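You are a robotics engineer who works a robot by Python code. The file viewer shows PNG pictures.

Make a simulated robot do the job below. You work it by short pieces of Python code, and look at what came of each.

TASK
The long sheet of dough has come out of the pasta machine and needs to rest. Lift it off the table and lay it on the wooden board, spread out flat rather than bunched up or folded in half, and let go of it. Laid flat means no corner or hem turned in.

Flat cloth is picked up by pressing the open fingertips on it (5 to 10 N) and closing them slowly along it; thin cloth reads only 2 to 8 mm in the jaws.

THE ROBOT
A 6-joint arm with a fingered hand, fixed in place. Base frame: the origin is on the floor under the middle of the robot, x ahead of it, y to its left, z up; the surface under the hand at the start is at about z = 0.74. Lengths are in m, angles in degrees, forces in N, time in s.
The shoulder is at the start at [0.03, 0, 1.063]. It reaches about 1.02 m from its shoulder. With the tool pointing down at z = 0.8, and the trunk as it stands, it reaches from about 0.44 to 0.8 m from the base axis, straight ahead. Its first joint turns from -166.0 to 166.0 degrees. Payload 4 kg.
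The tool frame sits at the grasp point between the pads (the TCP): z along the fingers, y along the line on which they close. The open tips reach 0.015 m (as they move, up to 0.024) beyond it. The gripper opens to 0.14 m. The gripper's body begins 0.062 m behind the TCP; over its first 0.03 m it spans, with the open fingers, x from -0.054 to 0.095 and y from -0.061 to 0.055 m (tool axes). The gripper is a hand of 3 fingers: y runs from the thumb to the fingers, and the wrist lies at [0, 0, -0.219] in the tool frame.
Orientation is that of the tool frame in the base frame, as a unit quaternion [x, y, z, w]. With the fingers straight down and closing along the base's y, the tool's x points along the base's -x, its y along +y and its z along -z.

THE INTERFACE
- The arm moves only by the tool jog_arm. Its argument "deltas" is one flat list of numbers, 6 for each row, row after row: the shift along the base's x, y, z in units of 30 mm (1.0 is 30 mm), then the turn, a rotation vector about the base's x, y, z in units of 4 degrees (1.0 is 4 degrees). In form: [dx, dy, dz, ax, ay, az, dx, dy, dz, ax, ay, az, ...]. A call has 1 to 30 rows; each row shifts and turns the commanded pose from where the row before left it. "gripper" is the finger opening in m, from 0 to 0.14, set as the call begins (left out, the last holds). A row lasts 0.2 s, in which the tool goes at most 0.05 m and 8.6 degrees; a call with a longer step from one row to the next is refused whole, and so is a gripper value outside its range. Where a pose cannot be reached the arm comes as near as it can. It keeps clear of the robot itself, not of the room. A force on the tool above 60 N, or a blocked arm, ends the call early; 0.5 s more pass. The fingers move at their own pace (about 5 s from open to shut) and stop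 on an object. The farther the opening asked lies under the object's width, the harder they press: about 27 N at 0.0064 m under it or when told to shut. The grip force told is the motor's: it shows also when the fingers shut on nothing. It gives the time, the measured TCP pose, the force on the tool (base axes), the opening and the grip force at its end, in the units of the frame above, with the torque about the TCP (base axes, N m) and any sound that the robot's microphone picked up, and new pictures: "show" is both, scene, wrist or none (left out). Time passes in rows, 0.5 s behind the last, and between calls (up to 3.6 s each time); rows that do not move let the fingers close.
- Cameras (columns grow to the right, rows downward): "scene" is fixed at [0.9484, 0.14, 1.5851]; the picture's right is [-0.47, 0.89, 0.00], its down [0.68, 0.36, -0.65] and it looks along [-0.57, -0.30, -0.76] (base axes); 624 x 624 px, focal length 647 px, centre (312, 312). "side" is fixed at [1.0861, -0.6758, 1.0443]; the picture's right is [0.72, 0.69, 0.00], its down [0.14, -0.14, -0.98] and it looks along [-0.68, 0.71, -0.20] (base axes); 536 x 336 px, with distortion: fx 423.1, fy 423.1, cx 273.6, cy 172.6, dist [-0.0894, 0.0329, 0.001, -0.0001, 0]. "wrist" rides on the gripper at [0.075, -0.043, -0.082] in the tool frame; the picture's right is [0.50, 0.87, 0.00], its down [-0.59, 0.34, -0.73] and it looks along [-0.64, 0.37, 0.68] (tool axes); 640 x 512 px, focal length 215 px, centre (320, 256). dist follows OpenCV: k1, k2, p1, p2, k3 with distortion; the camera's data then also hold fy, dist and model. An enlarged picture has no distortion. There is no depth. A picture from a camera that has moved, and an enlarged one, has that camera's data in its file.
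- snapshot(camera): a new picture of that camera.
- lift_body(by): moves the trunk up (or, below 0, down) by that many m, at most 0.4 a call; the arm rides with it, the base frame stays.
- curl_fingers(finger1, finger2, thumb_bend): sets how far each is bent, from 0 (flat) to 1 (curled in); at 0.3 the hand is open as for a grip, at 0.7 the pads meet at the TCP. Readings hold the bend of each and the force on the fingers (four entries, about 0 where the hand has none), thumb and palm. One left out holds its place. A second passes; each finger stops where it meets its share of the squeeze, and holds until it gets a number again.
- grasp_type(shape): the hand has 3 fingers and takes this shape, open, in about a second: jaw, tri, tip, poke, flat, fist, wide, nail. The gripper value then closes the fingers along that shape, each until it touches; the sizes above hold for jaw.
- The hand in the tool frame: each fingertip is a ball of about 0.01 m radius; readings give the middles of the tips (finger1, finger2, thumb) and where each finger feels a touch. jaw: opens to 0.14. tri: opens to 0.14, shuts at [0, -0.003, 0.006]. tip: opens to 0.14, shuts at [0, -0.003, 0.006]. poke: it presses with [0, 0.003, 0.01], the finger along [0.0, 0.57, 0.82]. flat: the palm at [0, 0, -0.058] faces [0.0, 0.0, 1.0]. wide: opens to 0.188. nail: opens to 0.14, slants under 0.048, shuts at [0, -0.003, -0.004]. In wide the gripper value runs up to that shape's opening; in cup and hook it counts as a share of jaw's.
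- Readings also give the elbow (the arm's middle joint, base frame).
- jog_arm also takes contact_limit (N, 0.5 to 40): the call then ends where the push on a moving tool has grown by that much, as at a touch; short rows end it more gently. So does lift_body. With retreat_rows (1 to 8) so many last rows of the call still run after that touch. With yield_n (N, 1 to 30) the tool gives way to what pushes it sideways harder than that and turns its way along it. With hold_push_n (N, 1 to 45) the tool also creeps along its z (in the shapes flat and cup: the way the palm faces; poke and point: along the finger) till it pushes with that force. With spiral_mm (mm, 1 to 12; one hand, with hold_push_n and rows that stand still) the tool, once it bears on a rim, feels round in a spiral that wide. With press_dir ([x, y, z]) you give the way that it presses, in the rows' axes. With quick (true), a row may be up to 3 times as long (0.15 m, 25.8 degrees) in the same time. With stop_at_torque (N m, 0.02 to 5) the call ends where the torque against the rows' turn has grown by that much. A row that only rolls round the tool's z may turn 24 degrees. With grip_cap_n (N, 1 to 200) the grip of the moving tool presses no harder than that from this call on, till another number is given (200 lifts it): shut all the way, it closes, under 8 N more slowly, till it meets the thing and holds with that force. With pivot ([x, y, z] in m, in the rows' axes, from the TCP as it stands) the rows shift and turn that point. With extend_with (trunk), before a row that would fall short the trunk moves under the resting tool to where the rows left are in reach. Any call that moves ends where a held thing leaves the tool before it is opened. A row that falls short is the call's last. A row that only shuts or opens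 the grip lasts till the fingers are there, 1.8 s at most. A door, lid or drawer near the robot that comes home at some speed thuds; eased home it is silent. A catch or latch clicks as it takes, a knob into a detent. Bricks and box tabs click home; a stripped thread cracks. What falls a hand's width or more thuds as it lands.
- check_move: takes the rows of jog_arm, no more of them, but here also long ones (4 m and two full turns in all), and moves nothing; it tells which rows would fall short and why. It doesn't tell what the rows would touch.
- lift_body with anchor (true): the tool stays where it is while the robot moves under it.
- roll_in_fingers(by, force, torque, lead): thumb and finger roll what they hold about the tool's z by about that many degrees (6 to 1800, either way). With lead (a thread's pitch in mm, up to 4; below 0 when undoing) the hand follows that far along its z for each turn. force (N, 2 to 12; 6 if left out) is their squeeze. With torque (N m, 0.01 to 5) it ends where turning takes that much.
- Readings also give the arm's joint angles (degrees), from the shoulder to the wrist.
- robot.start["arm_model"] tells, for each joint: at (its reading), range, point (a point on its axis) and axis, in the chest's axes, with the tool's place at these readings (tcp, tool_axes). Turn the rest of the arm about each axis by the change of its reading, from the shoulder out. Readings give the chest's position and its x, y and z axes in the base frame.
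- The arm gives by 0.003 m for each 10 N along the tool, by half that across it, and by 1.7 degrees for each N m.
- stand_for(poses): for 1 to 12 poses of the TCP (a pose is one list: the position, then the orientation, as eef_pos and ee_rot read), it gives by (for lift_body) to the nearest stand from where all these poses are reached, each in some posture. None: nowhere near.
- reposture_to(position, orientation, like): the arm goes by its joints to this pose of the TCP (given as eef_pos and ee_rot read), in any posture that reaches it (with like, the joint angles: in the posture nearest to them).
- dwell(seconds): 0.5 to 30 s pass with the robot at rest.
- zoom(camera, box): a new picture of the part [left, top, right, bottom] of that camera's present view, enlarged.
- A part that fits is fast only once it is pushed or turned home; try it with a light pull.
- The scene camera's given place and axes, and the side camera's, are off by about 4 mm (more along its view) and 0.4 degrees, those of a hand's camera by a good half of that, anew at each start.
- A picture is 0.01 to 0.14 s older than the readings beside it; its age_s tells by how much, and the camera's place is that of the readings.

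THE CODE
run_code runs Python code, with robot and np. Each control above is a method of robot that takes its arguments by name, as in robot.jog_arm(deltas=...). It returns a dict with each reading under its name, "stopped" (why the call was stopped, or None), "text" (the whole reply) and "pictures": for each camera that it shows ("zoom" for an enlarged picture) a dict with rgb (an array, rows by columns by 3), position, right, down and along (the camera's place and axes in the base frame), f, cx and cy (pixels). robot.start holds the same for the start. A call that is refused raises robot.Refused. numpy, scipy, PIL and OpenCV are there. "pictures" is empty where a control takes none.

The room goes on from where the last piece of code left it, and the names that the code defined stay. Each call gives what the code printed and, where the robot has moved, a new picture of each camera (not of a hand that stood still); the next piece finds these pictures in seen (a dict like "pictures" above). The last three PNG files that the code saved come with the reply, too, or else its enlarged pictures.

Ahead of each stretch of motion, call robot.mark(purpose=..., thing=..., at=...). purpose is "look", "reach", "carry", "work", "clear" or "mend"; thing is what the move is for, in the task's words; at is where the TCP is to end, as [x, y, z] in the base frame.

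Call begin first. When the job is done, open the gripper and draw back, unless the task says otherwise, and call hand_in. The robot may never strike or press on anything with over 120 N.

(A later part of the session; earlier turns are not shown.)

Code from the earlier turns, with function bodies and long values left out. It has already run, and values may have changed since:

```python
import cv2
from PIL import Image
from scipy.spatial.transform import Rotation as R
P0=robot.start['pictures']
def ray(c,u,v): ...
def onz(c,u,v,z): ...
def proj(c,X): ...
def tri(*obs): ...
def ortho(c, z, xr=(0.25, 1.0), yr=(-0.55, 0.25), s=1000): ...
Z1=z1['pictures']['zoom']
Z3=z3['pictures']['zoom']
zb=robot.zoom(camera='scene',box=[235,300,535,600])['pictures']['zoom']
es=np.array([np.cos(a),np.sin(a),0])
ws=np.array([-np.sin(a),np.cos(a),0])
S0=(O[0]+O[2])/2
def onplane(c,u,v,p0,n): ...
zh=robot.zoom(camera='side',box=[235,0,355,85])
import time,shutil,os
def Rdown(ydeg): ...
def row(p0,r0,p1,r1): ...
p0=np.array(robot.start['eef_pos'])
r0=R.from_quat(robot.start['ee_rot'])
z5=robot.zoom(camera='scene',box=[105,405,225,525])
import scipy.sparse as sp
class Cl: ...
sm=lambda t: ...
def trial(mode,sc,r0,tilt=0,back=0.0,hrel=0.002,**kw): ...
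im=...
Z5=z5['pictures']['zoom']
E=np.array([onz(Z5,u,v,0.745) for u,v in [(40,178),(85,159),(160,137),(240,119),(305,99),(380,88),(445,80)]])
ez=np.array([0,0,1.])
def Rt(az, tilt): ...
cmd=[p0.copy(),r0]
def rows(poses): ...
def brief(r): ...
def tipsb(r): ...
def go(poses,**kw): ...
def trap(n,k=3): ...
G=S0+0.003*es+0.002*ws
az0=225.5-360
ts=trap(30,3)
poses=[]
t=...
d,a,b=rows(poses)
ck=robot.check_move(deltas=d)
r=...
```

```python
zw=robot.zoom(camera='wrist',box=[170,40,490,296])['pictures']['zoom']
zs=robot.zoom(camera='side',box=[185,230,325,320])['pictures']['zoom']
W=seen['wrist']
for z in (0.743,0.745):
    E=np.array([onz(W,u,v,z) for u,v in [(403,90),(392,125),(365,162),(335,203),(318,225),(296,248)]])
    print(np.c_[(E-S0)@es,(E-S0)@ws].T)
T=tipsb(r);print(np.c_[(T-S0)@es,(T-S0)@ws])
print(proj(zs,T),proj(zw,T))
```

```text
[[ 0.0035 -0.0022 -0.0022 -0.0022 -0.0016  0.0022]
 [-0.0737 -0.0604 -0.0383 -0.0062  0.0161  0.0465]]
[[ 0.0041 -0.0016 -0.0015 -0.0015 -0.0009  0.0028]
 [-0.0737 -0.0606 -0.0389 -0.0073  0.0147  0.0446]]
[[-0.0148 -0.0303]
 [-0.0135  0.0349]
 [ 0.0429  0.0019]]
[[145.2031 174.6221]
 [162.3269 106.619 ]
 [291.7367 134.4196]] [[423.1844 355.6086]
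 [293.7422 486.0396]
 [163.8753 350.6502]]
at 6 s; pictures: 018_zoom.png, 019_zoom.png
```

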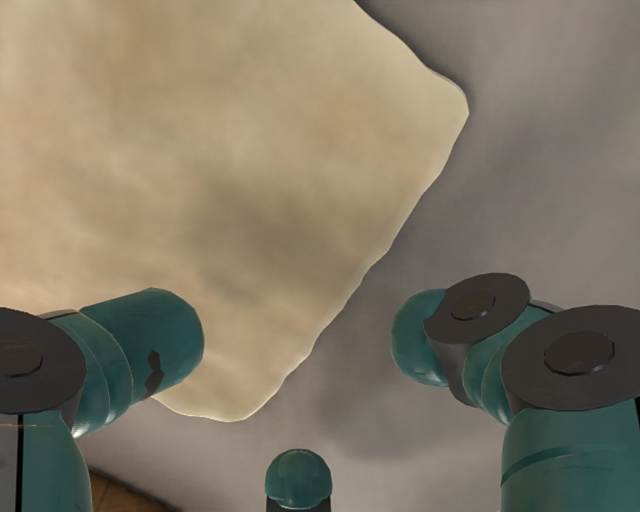

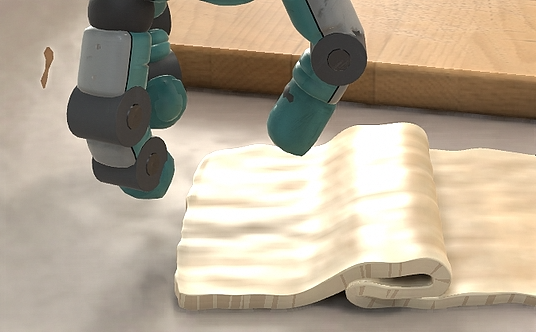

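```python
def sw(X): return np.round([(X-S0)@es,(X-S0)@ws,X[2]],4)
for a,b in [((468,100),(177,293)),((243,420),(208,153))]:
    X,e=tri((zw,*a),(zs,*b));print(sw(X),e)
    X,e=tri((zw,*a),(zs,b[0]+(-2),b[1]+3));print(' corrected',sw(X),e)
W0=P0['wrist']
print('start wrist',[sw(onz(W0,u,v,0.745)) for u,v in [(24,104),(79,83)]])
print('two wrist', [ (sw(t[0]),t[1]) for t in (tri((W0,24,104),(zw,468,100)),tri((W0,79,83),(zw,243,420)))])
zc=robot.zoom(camera='scene',box=[55,330,235,510])['pictures']['zoom']
im=zc['rgb'].copy();Rr=R.from_quat(r['ee_rot']);pe=np.array(r['eef_pos'])
pts=list(T)+[pe+Rr.apply(v) for v in ([0.075,-0.043,-0.082],[0,0,-0.219],[0,0,-0.12],[0,-0.058,-0.03],[0,-0.045,-0.06])]
for u,v in proj(zc,np.array(pts)): cv2.circle(im,(int(u),int(v)),3,(255,0,0),-1)
Image.fromarray(im).save('a.png')
im=cv2.resize(P0['scene']['rgb'][140:340,390:590],None,fx=4,fy=4,interpolation=cv2.INTER_CUBIC)
for u,v in proj(P0['scene'],tipsb(robot.start)): cv2.circle(im,(int((u-390)*4),int((v-140)*4)),3,(255,0,0),-1)
Image.fromarray(im).save('b.png')
Image.fromarray(np.hstack([ortho(W,0.745,(0.5,0.85),(-0.42,-0.07),1500),ortho(P0['scene'],0.745,(0.5,0.85),(-0.42,-0.07),1500),ortho(P0['side'],0.745,(0.5,0.85),(-0.42,-0.07),1500)])).save('c.png')
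```

```text
[ 0.0029 -0.0737  0.7513] [0.0026, 0.0026]
 corrected [ 0.0023 -0.0737  0.7501] [0.0028, 0.0028]
[0.0068 0.0391 0.7554] [0.0012, 0.0012]
 corrected [0.0059 0.0419 0.7526] [0.0013, 0.0013]
start wrist [array([-0.0076, -0.0697,  0.745 ]), array([-0.0037,  0.048 ,  0.745 ])]
two wrist [(array([-0.0034, -0.0748,  0.7385]), [0.005, 0.005]), (array([0.0006, 0.0491, 0.745 ]), [0.0043, 0.0043])]
at 6 s; pictures: a.png, b.png, c.png
```

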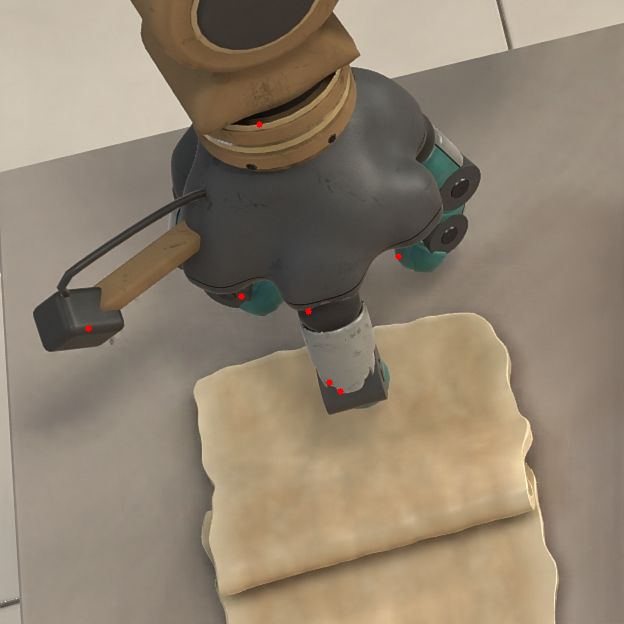

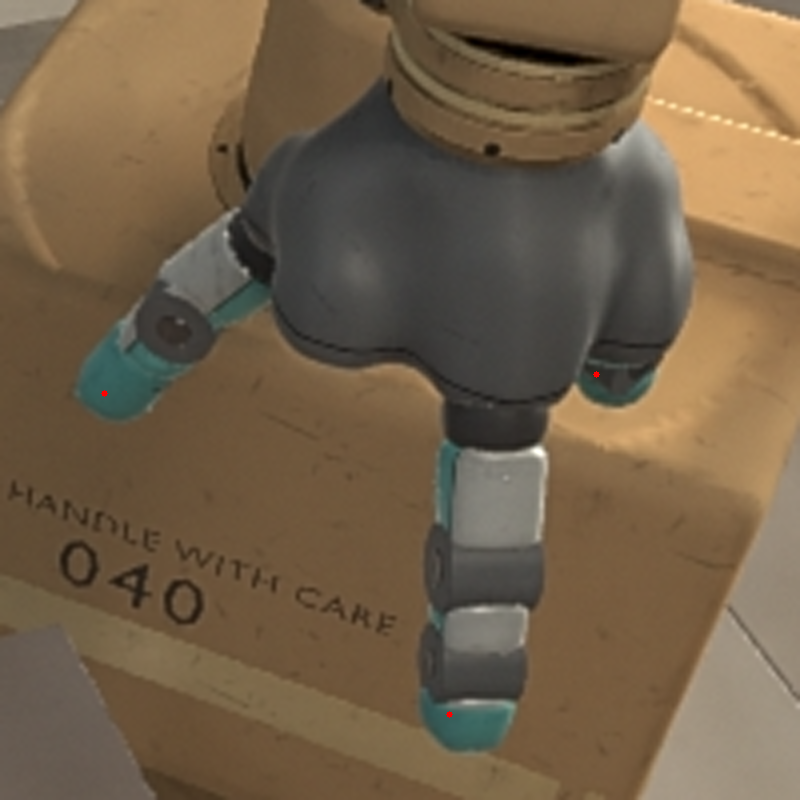

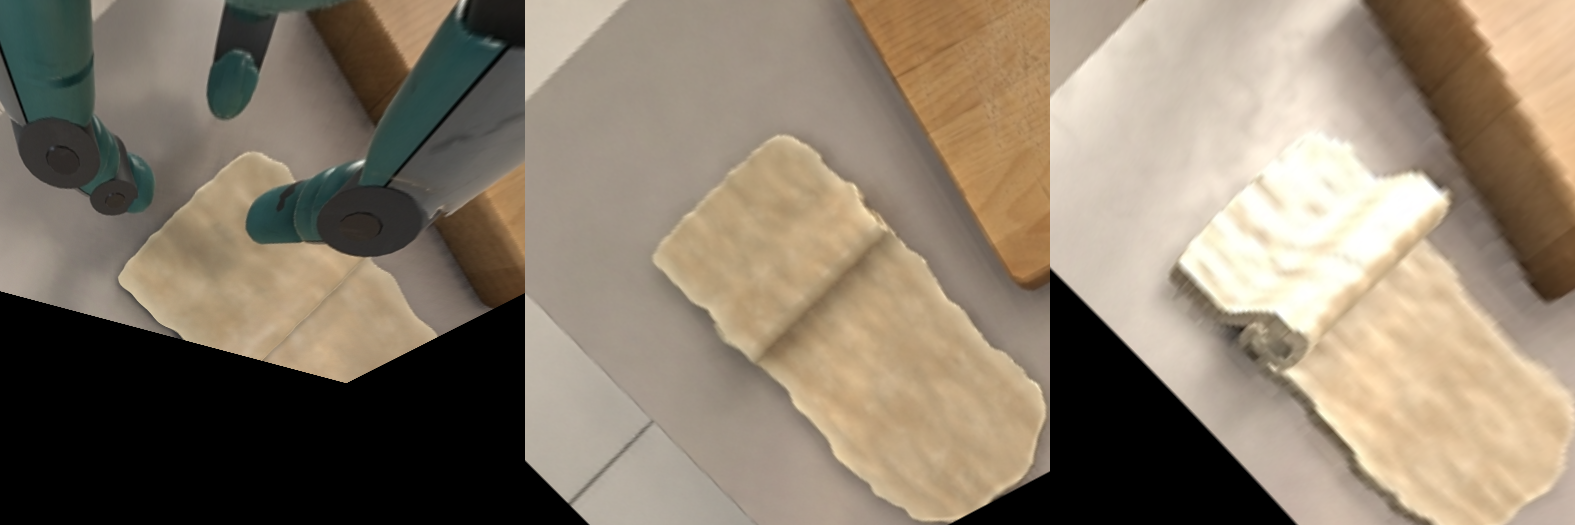

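```python
G=S0+0.001*es-0.012*ws
pa=cmd[0].copy();poses=[]
for t,z in [(0.5,0.780),(0.85,0.774),(1,0.768),(1,0.764),(1,0.761),(1,0.759),(1,0.757),(1,0.755),(1,0.753),(1,0.751)]:
    p=pa+(G-pa)*t;p[2]=z;poses.append((p,Rt(az0,-3-t)))
r=go(poses,contact_limit=4);print(r['text']);print([sw(t) for t in tipsb(r)])
def look(wb=[200,120,440,312],sb=[190,240,320,325]):
    global zw,zs
    zw=robot.zoom(camera='wrist',box=wb)['pictures']['zoom'];zs=robot.zoom(camera='side',box=sb)['pictures']['zoom']
look()
```

```text
time_s: 8.9
eef_pos: [0.641, -0.2991, 0.7599]
ee_rot: [0.924, -0.38, 0.012, -0.031]
wrist_force: [-0.2, 0.8, 2.3]
wrist_torque: [0.0, -0.03, -0.03]
width: 0.0551
gripper_force: 0.0
shape: jaw
bend: [0.54, 0.54, 0.54]
finger forces: [0.4, 0.1, 0.1, 0.1, 0.1, 0.0]
fingertips: [[0.0328, 0.0188, 0.0048], [-0.0324, 0.0179, 0.0042], [0.0003, -0.0386, 0.006]]
touch: [[0.027, 0.0229, 0.0175], -, -]
joint angles: [27.3, 66.1, 0.0, 133.7, 3.7, 88.9, 107.3]
elbow: [0.3251, -0.1518, 1.2126]
joints allow a turn about the tool's z of: [60.0, -280.0]
trunk travel left (down, up): [-0.062, 0.528]
chest position: [-0.0004, -0.0001, 1.0615]
chest axes: [[1.0, 0.0, -0.0002], [0.0, 1.0, 0.0], [0.0002, 0.0, 1.0]]
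stopped in row 9: the force on the tool changed by as much as was asked; the commanded pose now lies on the row's line, as far along as the tool got
[array([-0.0169, -0.044 ,  0.7538]), array([-0.0157,  0.0212,  0.7546]), array([ 0.0406, -0.0118,  0.7565])]
at 9 s; pictures: scene, wrist, side, 022_zoom.png, 023_zoom.png
```

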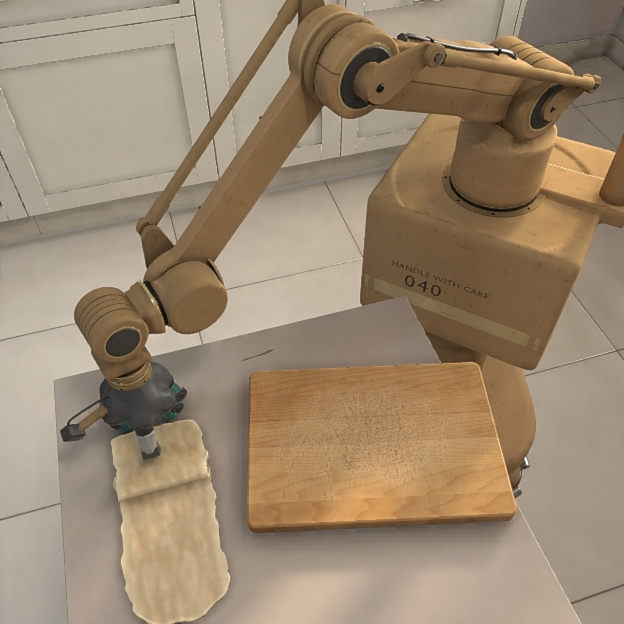

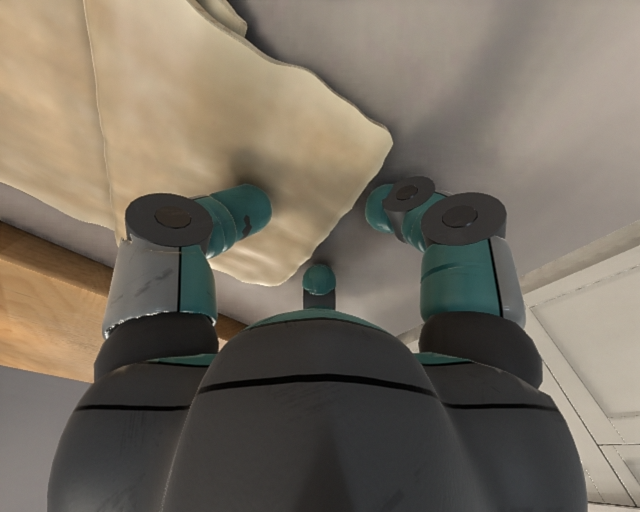

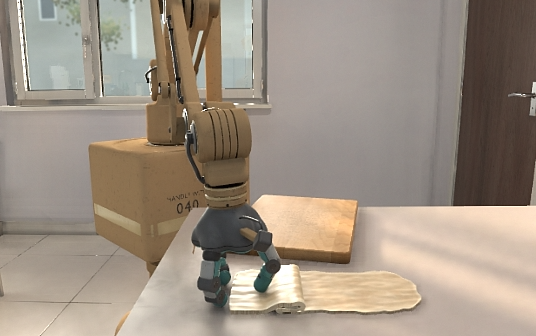

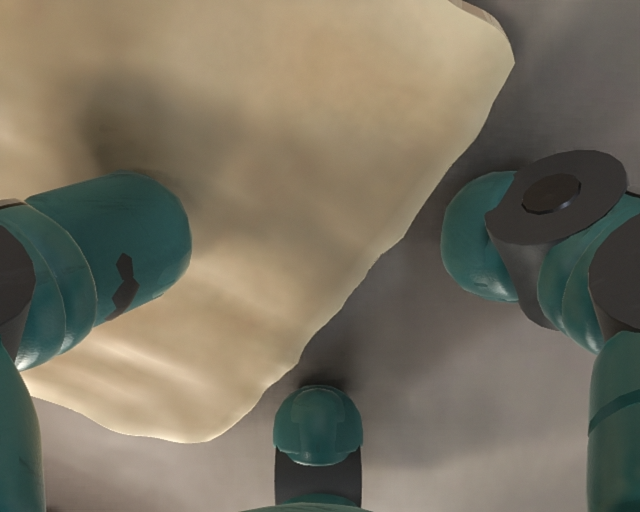

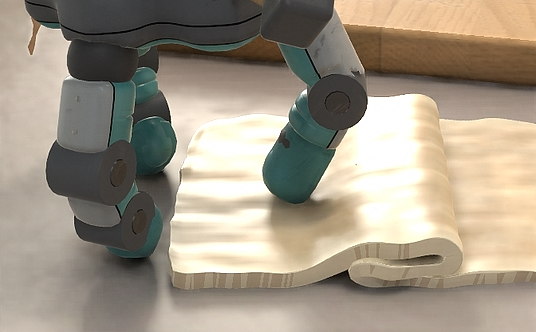

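```python
robot.mark(purpose='reach',thing='sheet of dough',at=[float(G[0]),float(G[1]),0.758])
cmd[1]=Rt(az0,-4)
p=cmd[0].copy()
r=go([(p,Rt(az0,-3.5)),(p,Rt(az0,-3)),(p,Rt(az0,-3)),(p,Rt(az0,-3))],hold_push_n=7);print(r['text']);print([sw(t) for t in tipsb(r)])
look()
```

```text
time_s: 10.2
eef_pos: [0.6412, -0.2993, 0.7597]
ee_rot: [0.925, -0.38, 0.011, -0.025]
wrist_force: [0.9, -0.1, 6.3]
mean force: [0.05, -0.03, 6.47]
wrist_torque: [-0.2, -0.03, 0.0]
width: 0.0569
gripper_force: 0.0
shape: jaw
bend: [0.55, 0.54, 0.53]
finger forces: [5.8, 0.1, 0.0, 0.1, 0.0, 0.1]
fingertips: [[0.0317, 0.0184, 0.0069], [-0.0324, 0.0179, 0.0042], [0.0003, -0.0388, 0.0049]]
touch: [[0.027, 0.0232, 0.0164], -, -]
joint angles: [27.1, 66.3, 0.0, 133.5, 2.9, 89.1, 107.5]
elbow: [0.328, -0.1502, 1.2104]
joints allow a turn about the tool's z of: [60.0, -280.0]
trunk travel left (down, up): [-0.062, 0.528]
chest position: [-0.0007, -0.0, 1.0615]
chest axes: [[1.0, -0.0001, 0.0001], [0.0001, 1.0, -0.0001], [-0.0001, 0.0001, 1.0]]
[array([-0.0164, -0.0432,  0.7518]), array([-0.0158,  0.0208,  0.7545]), array([ 0.0407, -0.012 ,  0.7569])]
at 10 s; pictures: scene, wrist, side, 026_zoom.png, 027_zoom.png
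```

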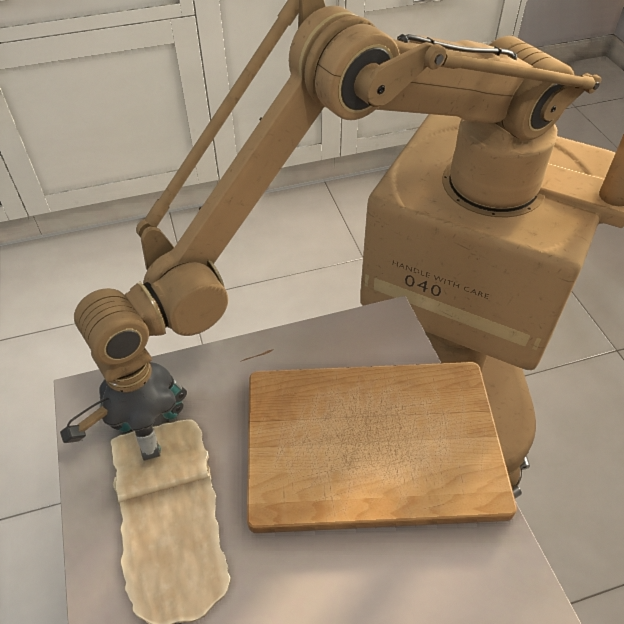

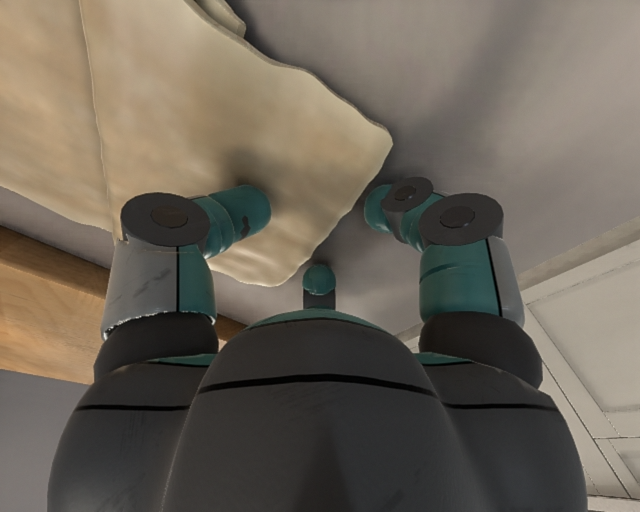

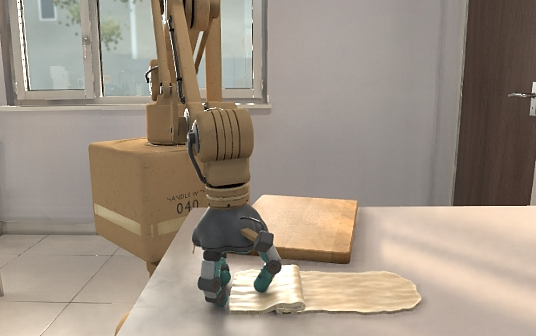

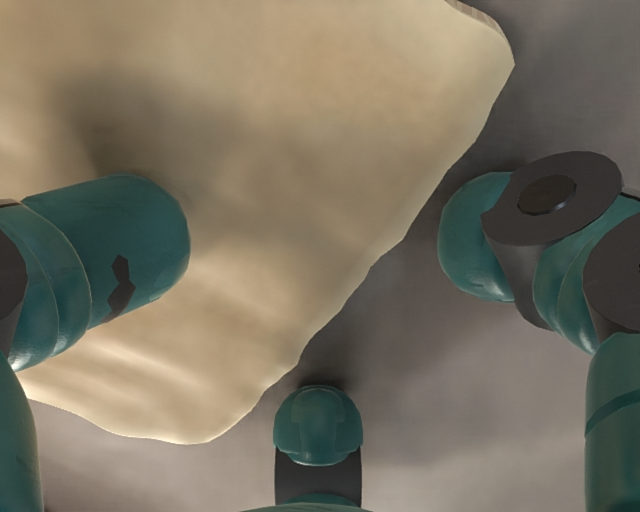

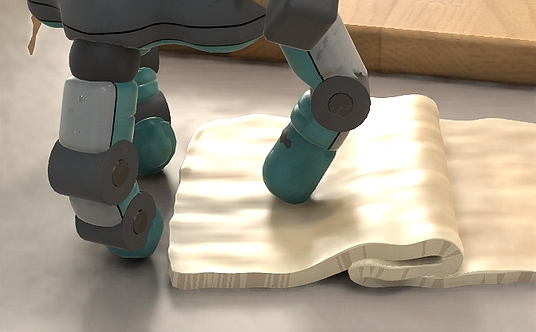

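```python
print(sw(S0+R.from_quat(r['ee_rot']).apply([0,0,1.])))
def Rg(tilt,roll): return R.from_rotvec(-es*np.radians(roll))*Rt(az0,tilt)   # roll>0 lowers the +ws side (finger2)
cmd[1]=Rg(-3,0)
p=cmd[0].copy()
r=go([(p,Rg(-2.2,0.25)),(p,Rg(-1.4,0.5)),(p,Rg(-1.4,0.5)),(p,Rg(-1.4,0.5))],hold_push_n=8);print(r['text']);print([sw(t) for t in tipsb(r)])
look()
```

```text
[ 0.0546 -0.0015 -0.2535]
time_s: 11.5
eef_pos: [0.6411, -0.2989, 0.7593]
ee_rot: [0.925, -0.38, 0.009, -0.014]
wrist_force: [1.4, -0.5, 8.1]
mean force: [1.63, -0.2, 8.58]
wrist_torque: [0.19, -0.23, -0.04]
width: 0.0543
gripper_force: 0.0
shape: jaw
bend: [0.54, 0.54, 0.55]
finger forces: [0.0, 0.1, 0.0, 0.0, 0.0, 0.0]
fingertips: [[0.0334, 0.0191, 0.0054], [-0.0324, 0.0179, 0.0042], [0.0, -0.0369, 0.0056]]
joint angles: [26.6, 66.2, 0.0, 133.5, 1.7, 89.0, 108.0]
elbow: [0.3289, -0.1493, 1.2089]
joints allow a turn about the tool's z of: [60.0, -280.0]
trunk travel left (down, up): [-0.062, 0.528]
chest position: [-0.0007, -0.0, 1.0615]
chest axes: [[1.0, 0.0, 0.0002], [0.0, 1.0, -0.0001], [-0.0002, 0.0001, 1.0]]
[array([-0.0171, -0.0446,  0.7535]), array([-0.0157,  0.0212,  0.7543]), array([ 0.039 , -0.0114,  0.7549])]
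at 11 s; pictures: scene, wrist, side, 030_zoom.png, 031_zoom.png
```

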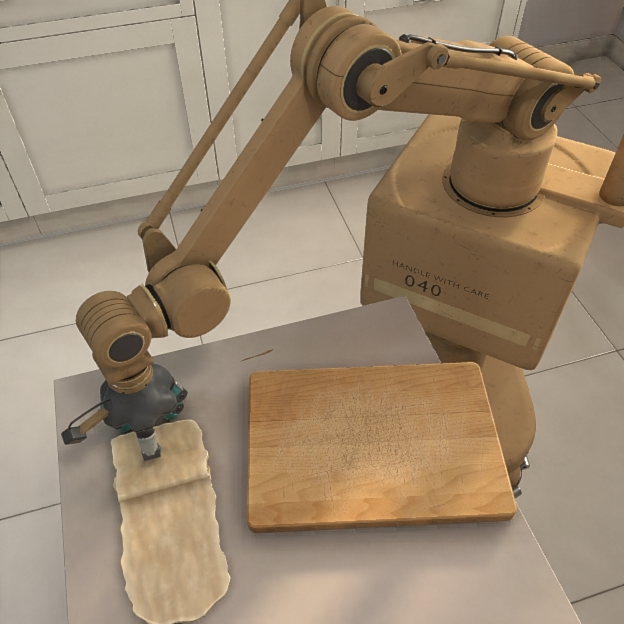

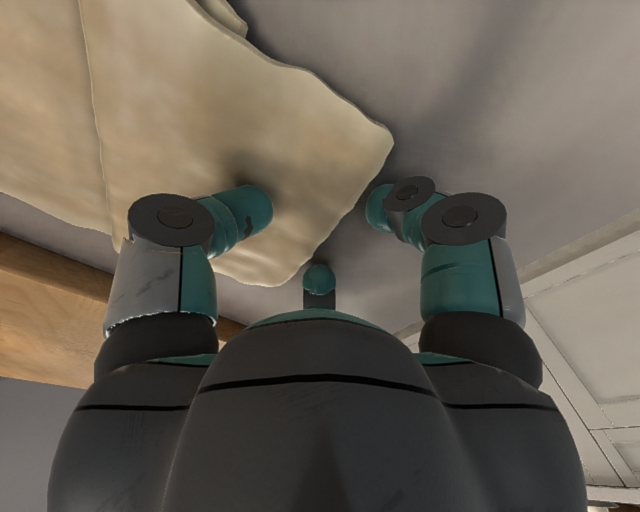

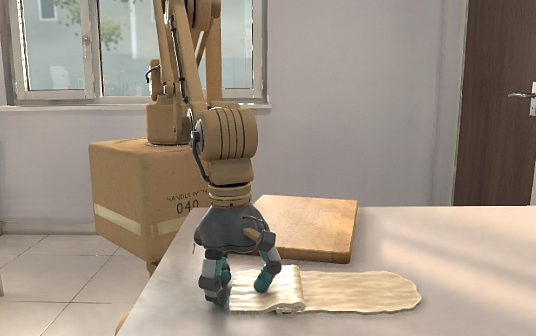

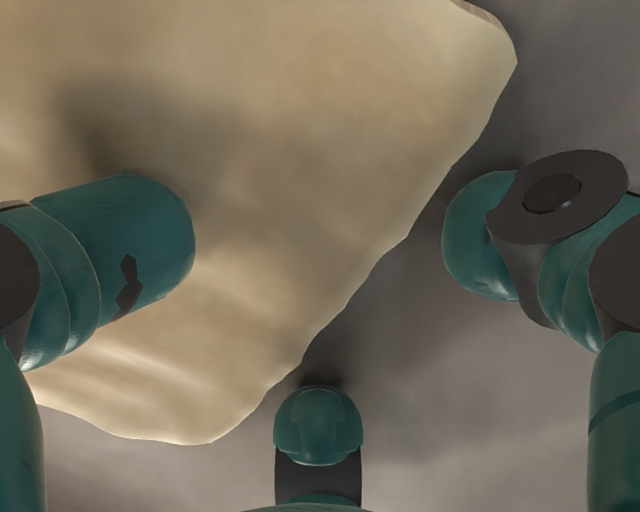

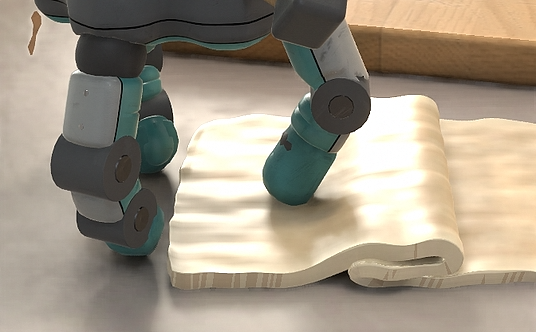

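```python
cmd[1]=Rg(-1.4,0.5)
p=cmd[0].copy()
r=go([(p,Rg(-1.7,0.5)),(p,Rg(-2.0,0.5)),(p,Rg(-2.3,0.5)),(p,Rg(-2.6,0.5)),(p,Rg(-2.8,0.5)),(p,Rg(-2.8,0.5))],hold_push_n=8,gripper=0.03,grip_cap_n=6);print(r['text']);print([sw(t) for t in tipsb(r)])
look()
```

```text
time_s: 13.0
eef_pos: [0.6412, -0.2971, 0.7575]
ee_rot: [0.925, -0.38, 0.013, -0.023]
wrist_force: [1.2, 2.2, 5.3]
wrist_torque: [0.17, -0.12, 0.05]
width: 0.0402
gripper_force: 6.1
shape: jaw
bend: [0.68, 0.68, 0.59]
finger forces: [0.0, 0.0, 0.0, 0.0, 0.0, 0.1]
fingertips: [[0.0224, 0.0127, 0.003], [-0.0221, 0.012, 0.0027], [0.0, -0.0273, 0.0047]]
joint angles: [26.8, 66.3, 0.0, 133.9, 2.7, 88.7, 107.8]
elbow: [0.3258, -0.1499, 1.2118]
joints allow a turn about the tool's z of: [60.0, -280.0]
trunk travel left (down, up): [-0.062, 0.528]
chest position: [-0.0006, 0.0002, 1.0615]
chest axes: [[1.0, 0.0001, 0.0001], [-0.0001, 1.0, -0.0004], [-0.0001, 0.0004, 1.0]]
[array([-0.0093, -0.0324,  0.754 ]), array([-0.0084,  0.0121,  0.754 ]), array([ 0.0308, -0.0102,  0.7542])]
at 13 s; pictures: scene, wrist, side, 034_zoom.png, 035_zoom.png
```

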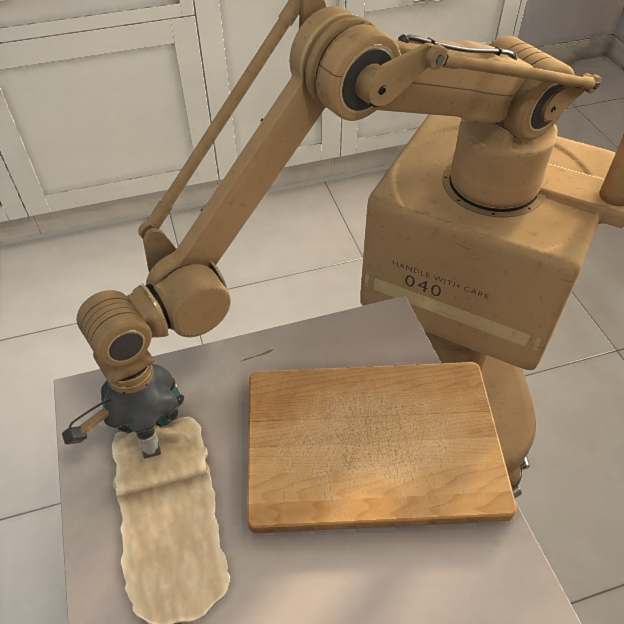

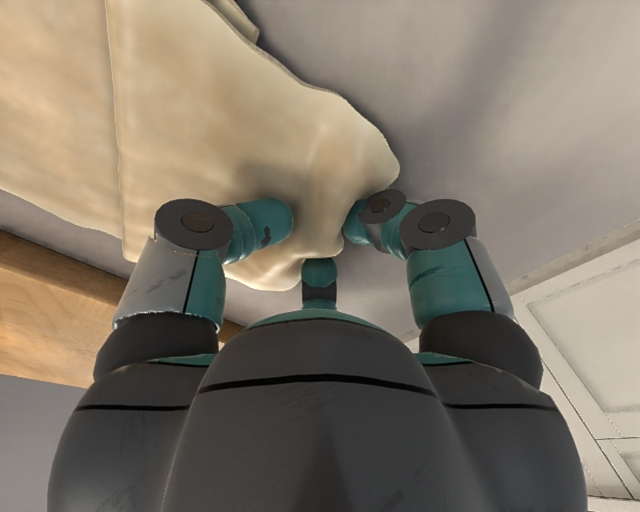

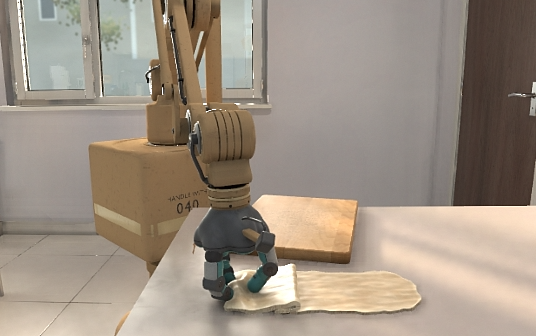

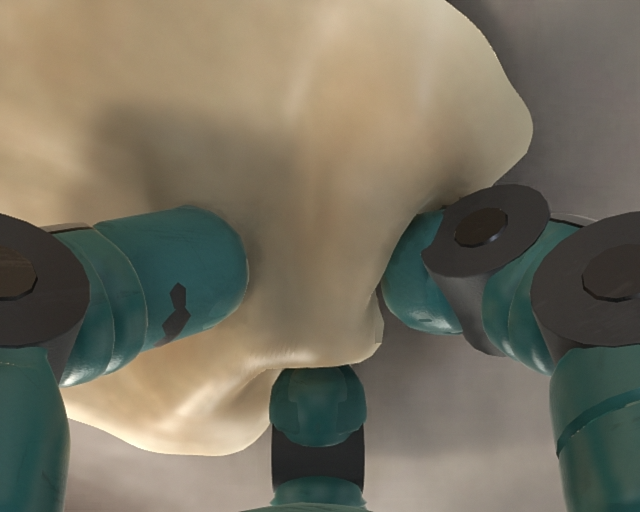

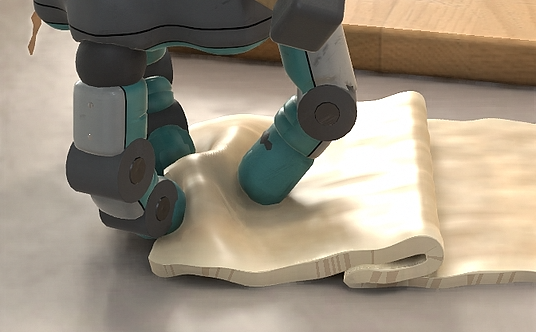

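```python
cmd[1]=Rg(-2.8,0.5)
p=cmd[0].copy()
r=go([(p,Rg(-2.8,0.5))]*9,hold_push_n=5,gripper=0.0,grip_cap_n=22);print(r['text']);print([sw(t) for t in tipsb(r)])
look()
```

```text
time_s: 15.1
eef_pos: [0.6405, -0.2983, 0.7559]
ee_rot: [0.925, -0.38, 0.013, -0.023]
wrist_force: [0.0, -0.6, 8.7]
mean force: [0.22, 0.24, 4.77]
wrist_torque: [0.08, -0.07, -0.03]
width: 0.0256
gripper_force: 22.1
shape: jaw
bend: [0.75, 0.75, 0.63]
finger forces: [0.0, 0.1, 0.0, 0.0, 0.0, 0.0]
fingertips: [[0.0113, 0.0068, -0.0003], [-0.012, 0.0066, -0.0003], [-0.0003, -0.0161, 0.0028]]
joint angles: [27.0, 66.5, 0.0, 134.0, 2.8, 88.7, 107.7]
elbow: [0.327, -0.1516, 1.2053]
joints allow a turn about the tool's z of: [60.0, -280.0]
trunk travel left (down, up): [-0.062, 0.528]
chest position: [-0.0008, -0.0, 1.0615]
chest axes: [[1.0, 0.0, 0.0002], [0.0, 1.0, -0.0001], [-0.0002, 0.0001, 1.0]]
[array([-0.0049, -0.0216,  0.7559]), array([-0.0046,  0.0016,  0.7558]), array([ 0.0182, -0.0102,  0.7539])]
at 15 s; pictures: scene, wrist, side, 038_zoom.png, 039_zoom.png
```

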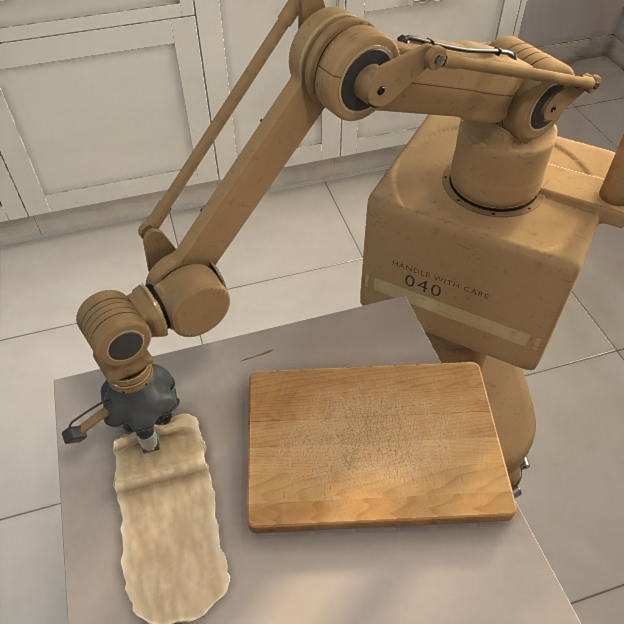

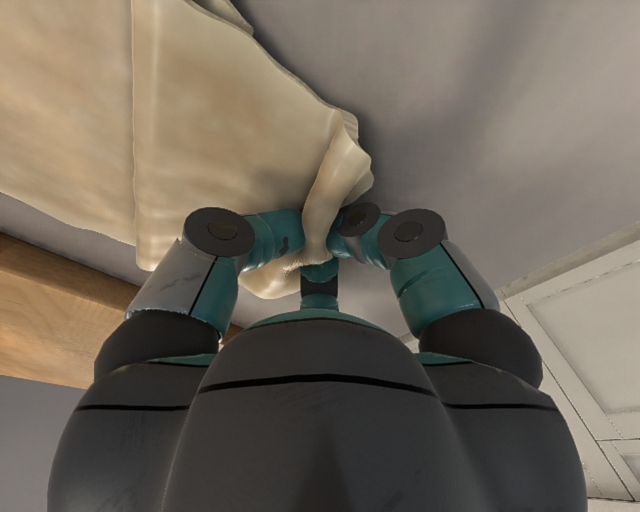

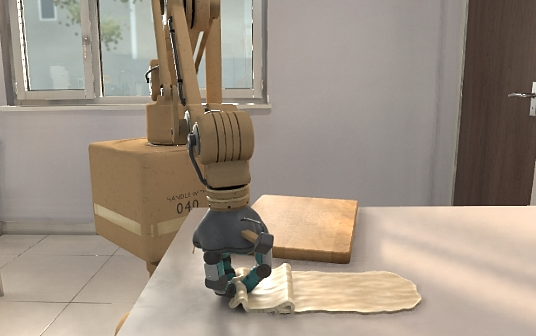

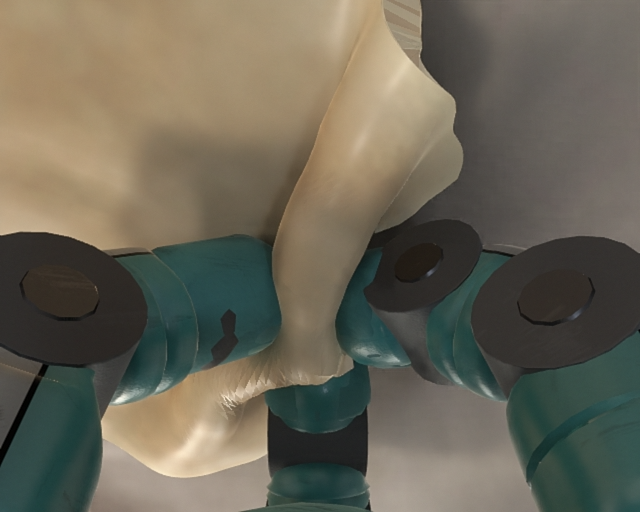

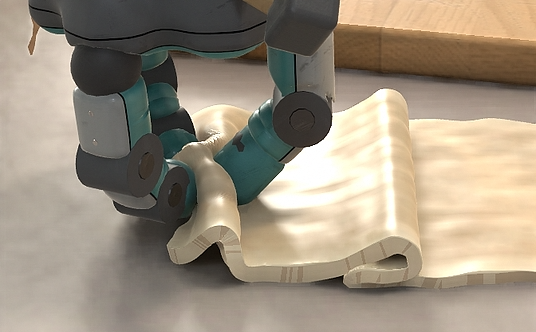

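```python
robot.mark(purpose='carry',thing='sheet of dough',at=[0.585,-0.135,0.80])
cmd[1]=Rg(-2.8,0.5)
pa=cmd[0].copy();Pg=pa.copy();poses=[]
for t in trap(14,5):
    poses.append((pa+ez*0.16*t+es*0.05*t**2,Rg(-2.8+12.8*t,0.5*(1-t))))
r=go(poses);print(r['text'])
look(sb=[170,140,430,330])
```

```text
time_s: 18.4
eef_pos: [0.6773, -0.2646, 0.9127]
ee_rot: [0.921, -0.379, -0.036, 0.081]
wrist_force: [-0.6, 0.4, -2.3]
wrist_torque: [-0.01, -0.02, -0.01]
width: 0.0244
gripper_force: 22.0
shape: jaw
bend: [0.75, 0.75, 0.63]
finger forces: [0.0, 0.0, 0.0, 0.0, 0.0, 0.0]
fingertips: [[0.0113, 0.0068, -0.0003], [-0.0112, 0.0073, -0.0003], [-0.0003, -0.0161, 0.0028]]
joint angles: [19.4, 57.0, 0.0, 113.1, -9.1, 94.5, 115.0]
elbow: [0.32, -0.1017, 1.2622]
joints allow a turn about the tool's z of: [50.0, -280.0]
trunk travel left (down, up): [-0.062, 0.528]
chest position: [-0.0002, -0.0002, 1.0615]
chest axes: [[1.0, 0.0, -0.0004], [0.0, 1.0, 0.0001], [0.0004, -0.0001, 1.0]]
at 18 s; pictures: scene, wrist, side, 042_zoom.png, 043_zoom.png
```

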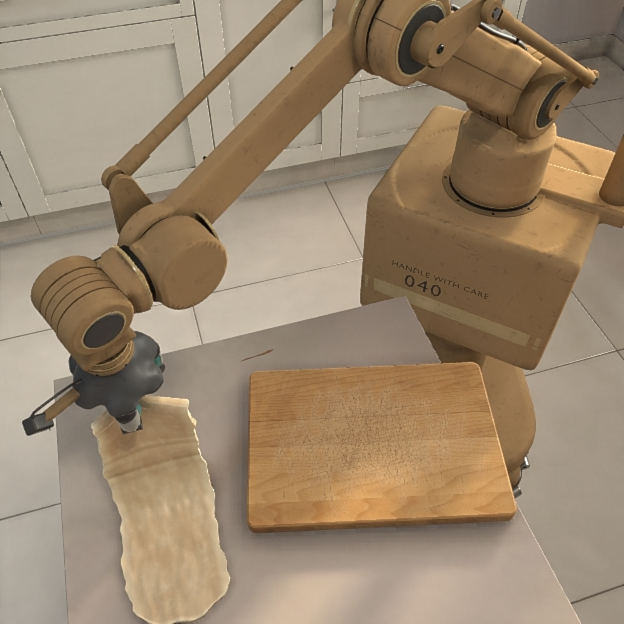

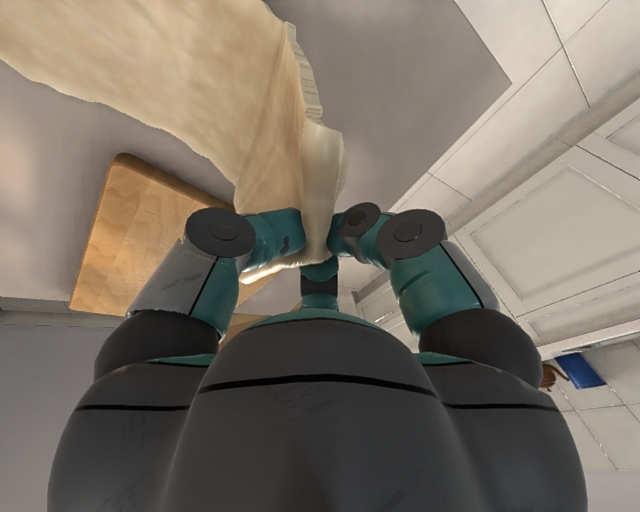

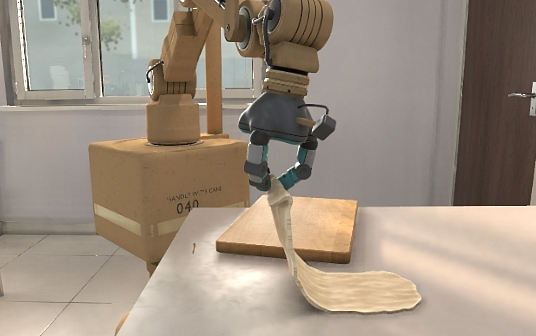

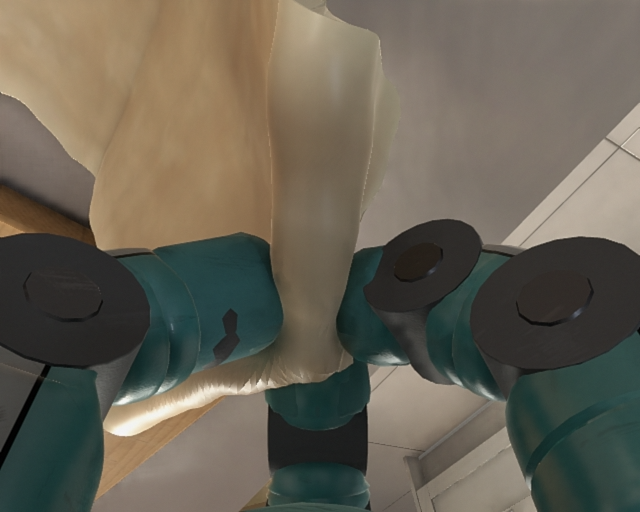

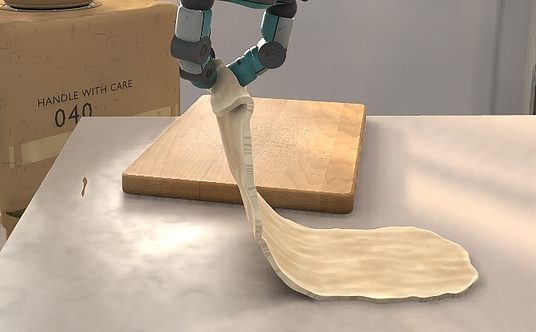

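```python
from scipy.optimize import least_squares
W2=seen['wrist']
zq=robot.zoom(camera='wrist',box=[50,135,290,327])['pictures']['zoom']
im=cv2.resize(W0['rgb'][0:210,80:390],None,fx=4,fy=4,interpolation=cv2.INTER_CUBIC);Image.fromarray(im).save('a.png')
Image.fromarray(zq['rgb']).save('b.png')
zr=robot.zoom(camera='scene',box=[70,340,250,520])['pictures']['zoom'];Image.fromarray(zr['rgb']).save('c.png')
ZSB=robot.zoom(camera='side',box=[200,180,380,280])['pictures']['zoom']
ZSH=robot.zoom(camera='side',box=[185,230,325,320])['pictures']['zoom']
```

```text
at 18 s; pictures: a.png, b.png, c.png
```

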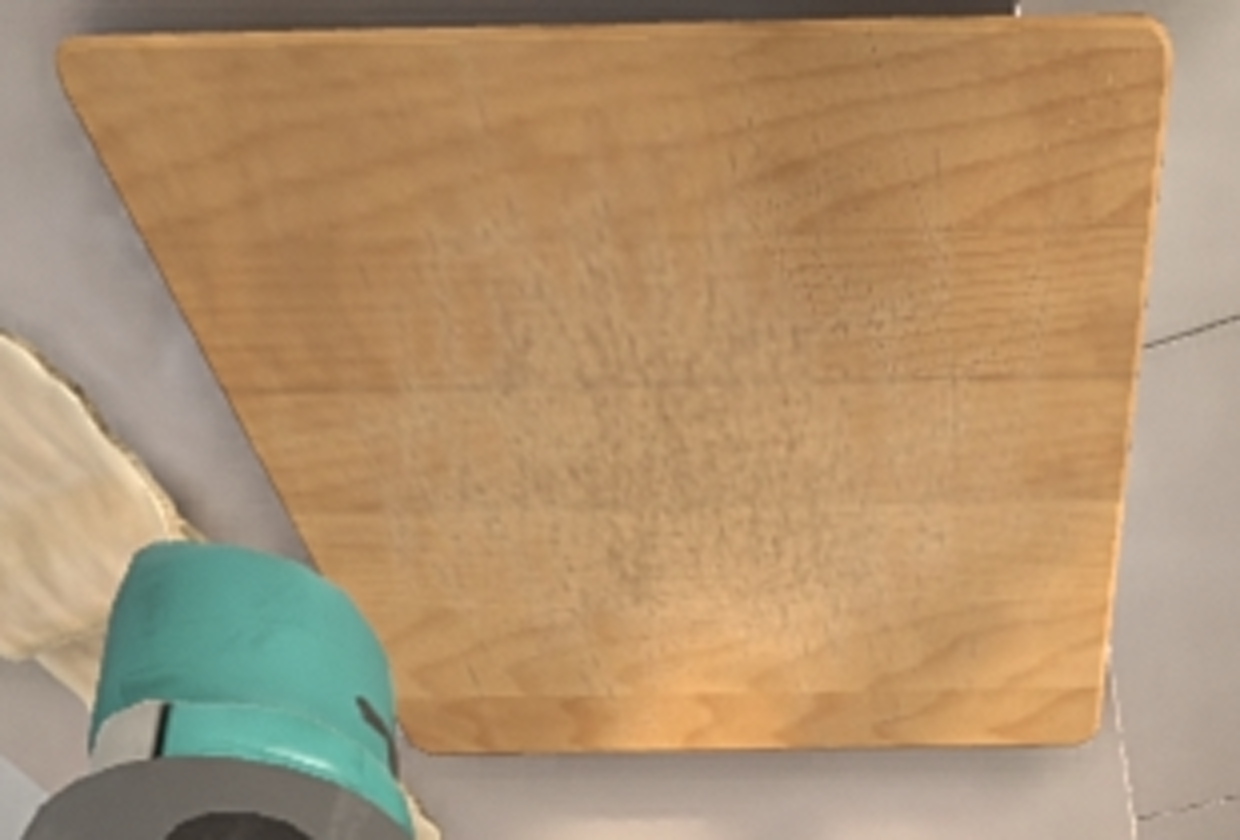

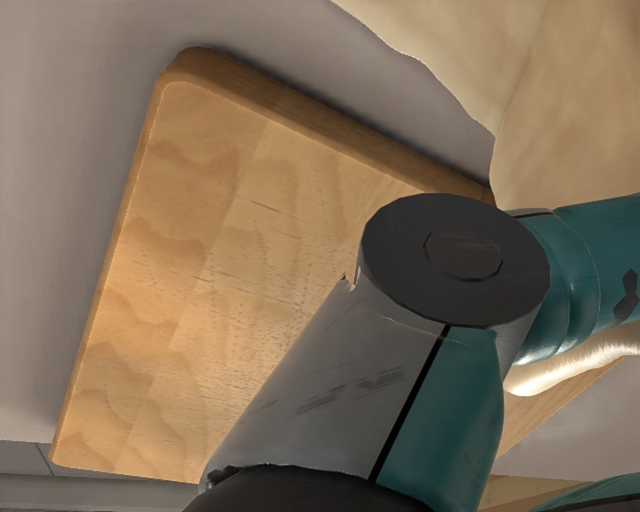

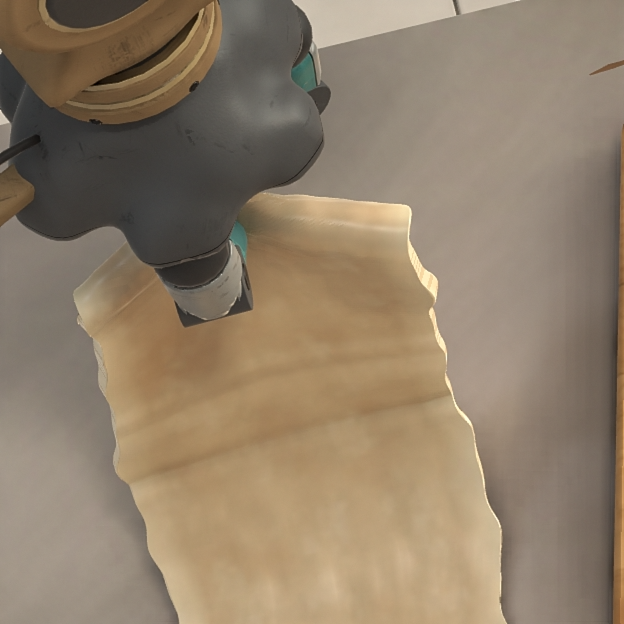

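```python
def adj(c,q):
    c=dict(c);M=np.stack([c['right'],c['down'],c['along']],1)
    c['position']=np.array(c['position'])+M@q[:3];M2=M@R.from_rotvec(q[3:]).as_matrix()
    c['right'],c['down'],c['along']=M2.T;return c
Th=np.array([[0.643,-0.3242,0.7788],[0.5974,-0.2776,0.7797],[0.6604,-0.2605,0.7807]]);T0=tipsb(robot.start)
ZH=zh['pictures']['zoom']
def corners(b):
    e=np.array([np.cos(b[3]),np.sin(b[3]),0]);w=np.array([np.sin(b[3]),-np.cos(b[3]),0])
    return np.array([b[:3]+e*i*b[4]/2+w*j*b[5]/2 for i,j in [(-1,-1),(1,-1),(1,1),(-1,1)]])
def res(x):
    qc,qs,qw,b,K=x[:6],x[6:12],x[12:18],x[18:24],x[24:30].reshape(2,3);C=corners(b);o=[]
    def ob(c,q,X,uv,s): o.append(((proj(adj(c,q),X)-np.array(uv))/s).ravel())
    ob(zb,qc,C,[(31,149),(509,128),(588,442),(27,470)],2)
    ob(ZSB,qs,C,[(44,194),(187,60),(468,77),(447,234)],2.5)
    ob(W0,qw,C,np.array([(42,42),(1173,17),(1097,746),(417,756)])/4+[80,0],1)
    ob(zq,qw,C[2:],[(54,466),(160,71)],3)
    ob(zc,qc,Th[:2],[(260,293),(418,254)],3)
    ob(P0['scene'],qc,T0,np.array([(615,372),(468,712),(113,388)])/4+[390,140],1.5)
    ob(ZSH,qs,Th,[(148,173),(163,103),(294,130)],3)
    ob(ZH,qs,T0,[(226,269),(400,264),(170,261)],3)
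    ob(W,qw,K,[(403,92),(293,250)],3);ob(Z1,qc,K,[(117,104),(352,48)],4);ob(Z3,qs,K,[(74,265),(110,93)],5)
    o.append((K[:,2]-0.746)/0.0015)
    for q,s in ((qc,1),(qs,1),(qw,.55)): o.append(q/(s*np.array([.004,.004,.008,.007,.007,.007])))
    return np.concatenate(o)
x0=np.r_[np.zeros(18),0.502,0.004,0.765,np.radians(120.7),0.355,0.247,0.68,-0.34,0.745,0.6,-0.255,0.745]
f=least_squares(res,x0,x_scale=0.01);x=f.x;print(f.cost,x[:6],x[6:12],x[12:18],x[18:24],np.degrees(x[21]),x[24:])
qc,qs,qw=x[:6],x[6:12],x[12:18];bd=x[18:24]
eb=np.array([np.cos(bd[3]),np.sin(bd[3]),0]);wb=np.array([np.sin(bd[3]),-np.cos(bd[3]),0]);BC=bd[:3].copy()
def bw(X): return np.round([(X-BC)@eb,(X-BC)@wb,X[2]-BC[2]],4)
def BP(u,v,h): return BC+eb*u+wb*v+ez*h
az1=np.degrees(bd[3])-180
from scipy.interpolate import CubicSpline
def spline(pts,n,k):
    pts=np.array(pts);d=np.r_[0,np.cumsum(np.linalg.norm(np.diff(pts[:,:3],axis=0),axis=1))]
    return CubicSpline(d,pts,bc_type='natural')(trap(n,k)*d[-1])
end=BP(0.168,0,0.365)
Q=spline([[*cmd[0],az0,10],[0.715,-0.222,1.02,az0,10],[0.715,-0.185,1.10,az0+3,10],[0.665,-0.12,1.138,az0+20,10],[0.55,0.005,1.142,az0+52,10],[*end,az1,10]],42,8)
carry=[(q[:3],Rt(q[3],q[4])) for q in Q]
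print(rows(carry)[1:],end)
print(robot.check_move(deltas=rows(carry[1::2]+[(BP(0.1,0,0.27),Rt(az1,15)),(BP(-0.05,0,0.15),Rt(az1,30)),(BP(-0.145,0,0.04),Rt(az1,45)),(BP(-0.145,0,0.04),Rt(az1,55))])[0])['text'])
```

```text
17.116694475002834 [ 0.0002  0.     -0.0036 -0.0015 -0.0069  0.0006] [-0.0014  0.0021  0.008  -0.0016 -0.0005 -0.0026] [ 0.0006  0.0023  0.007  -0.0017 -0.0017  0.0011] [ 0.5051 -0.0004  0.7642  2.1097  0.3547  0.2457] 120.87765690940917 [ 0.6801 -0.3389  0.7466  0.5958 -0.252   0.7465]
(np.float64(0.01990814692258482), np.float64(4.132604553151145)) [0.4188 0.1438 1.1292]
would fall short: row 25 (row 25: joint 3 at its end (1 is at the shoulder); short by 0.003 m and 7.0 degrees; the last pose is in reach with the trunk moved by -0.05 m; with extend_with the robot looks for a place from which the rows are in reach)
fingertips at the last pose, as now bent (base frame): [[0.593, -0.123, 0.808], [0.572, -0.135, 0.808], [0.576, -0.119, 0.788]]
at 18 s; pictures: scene, wrist, side
```

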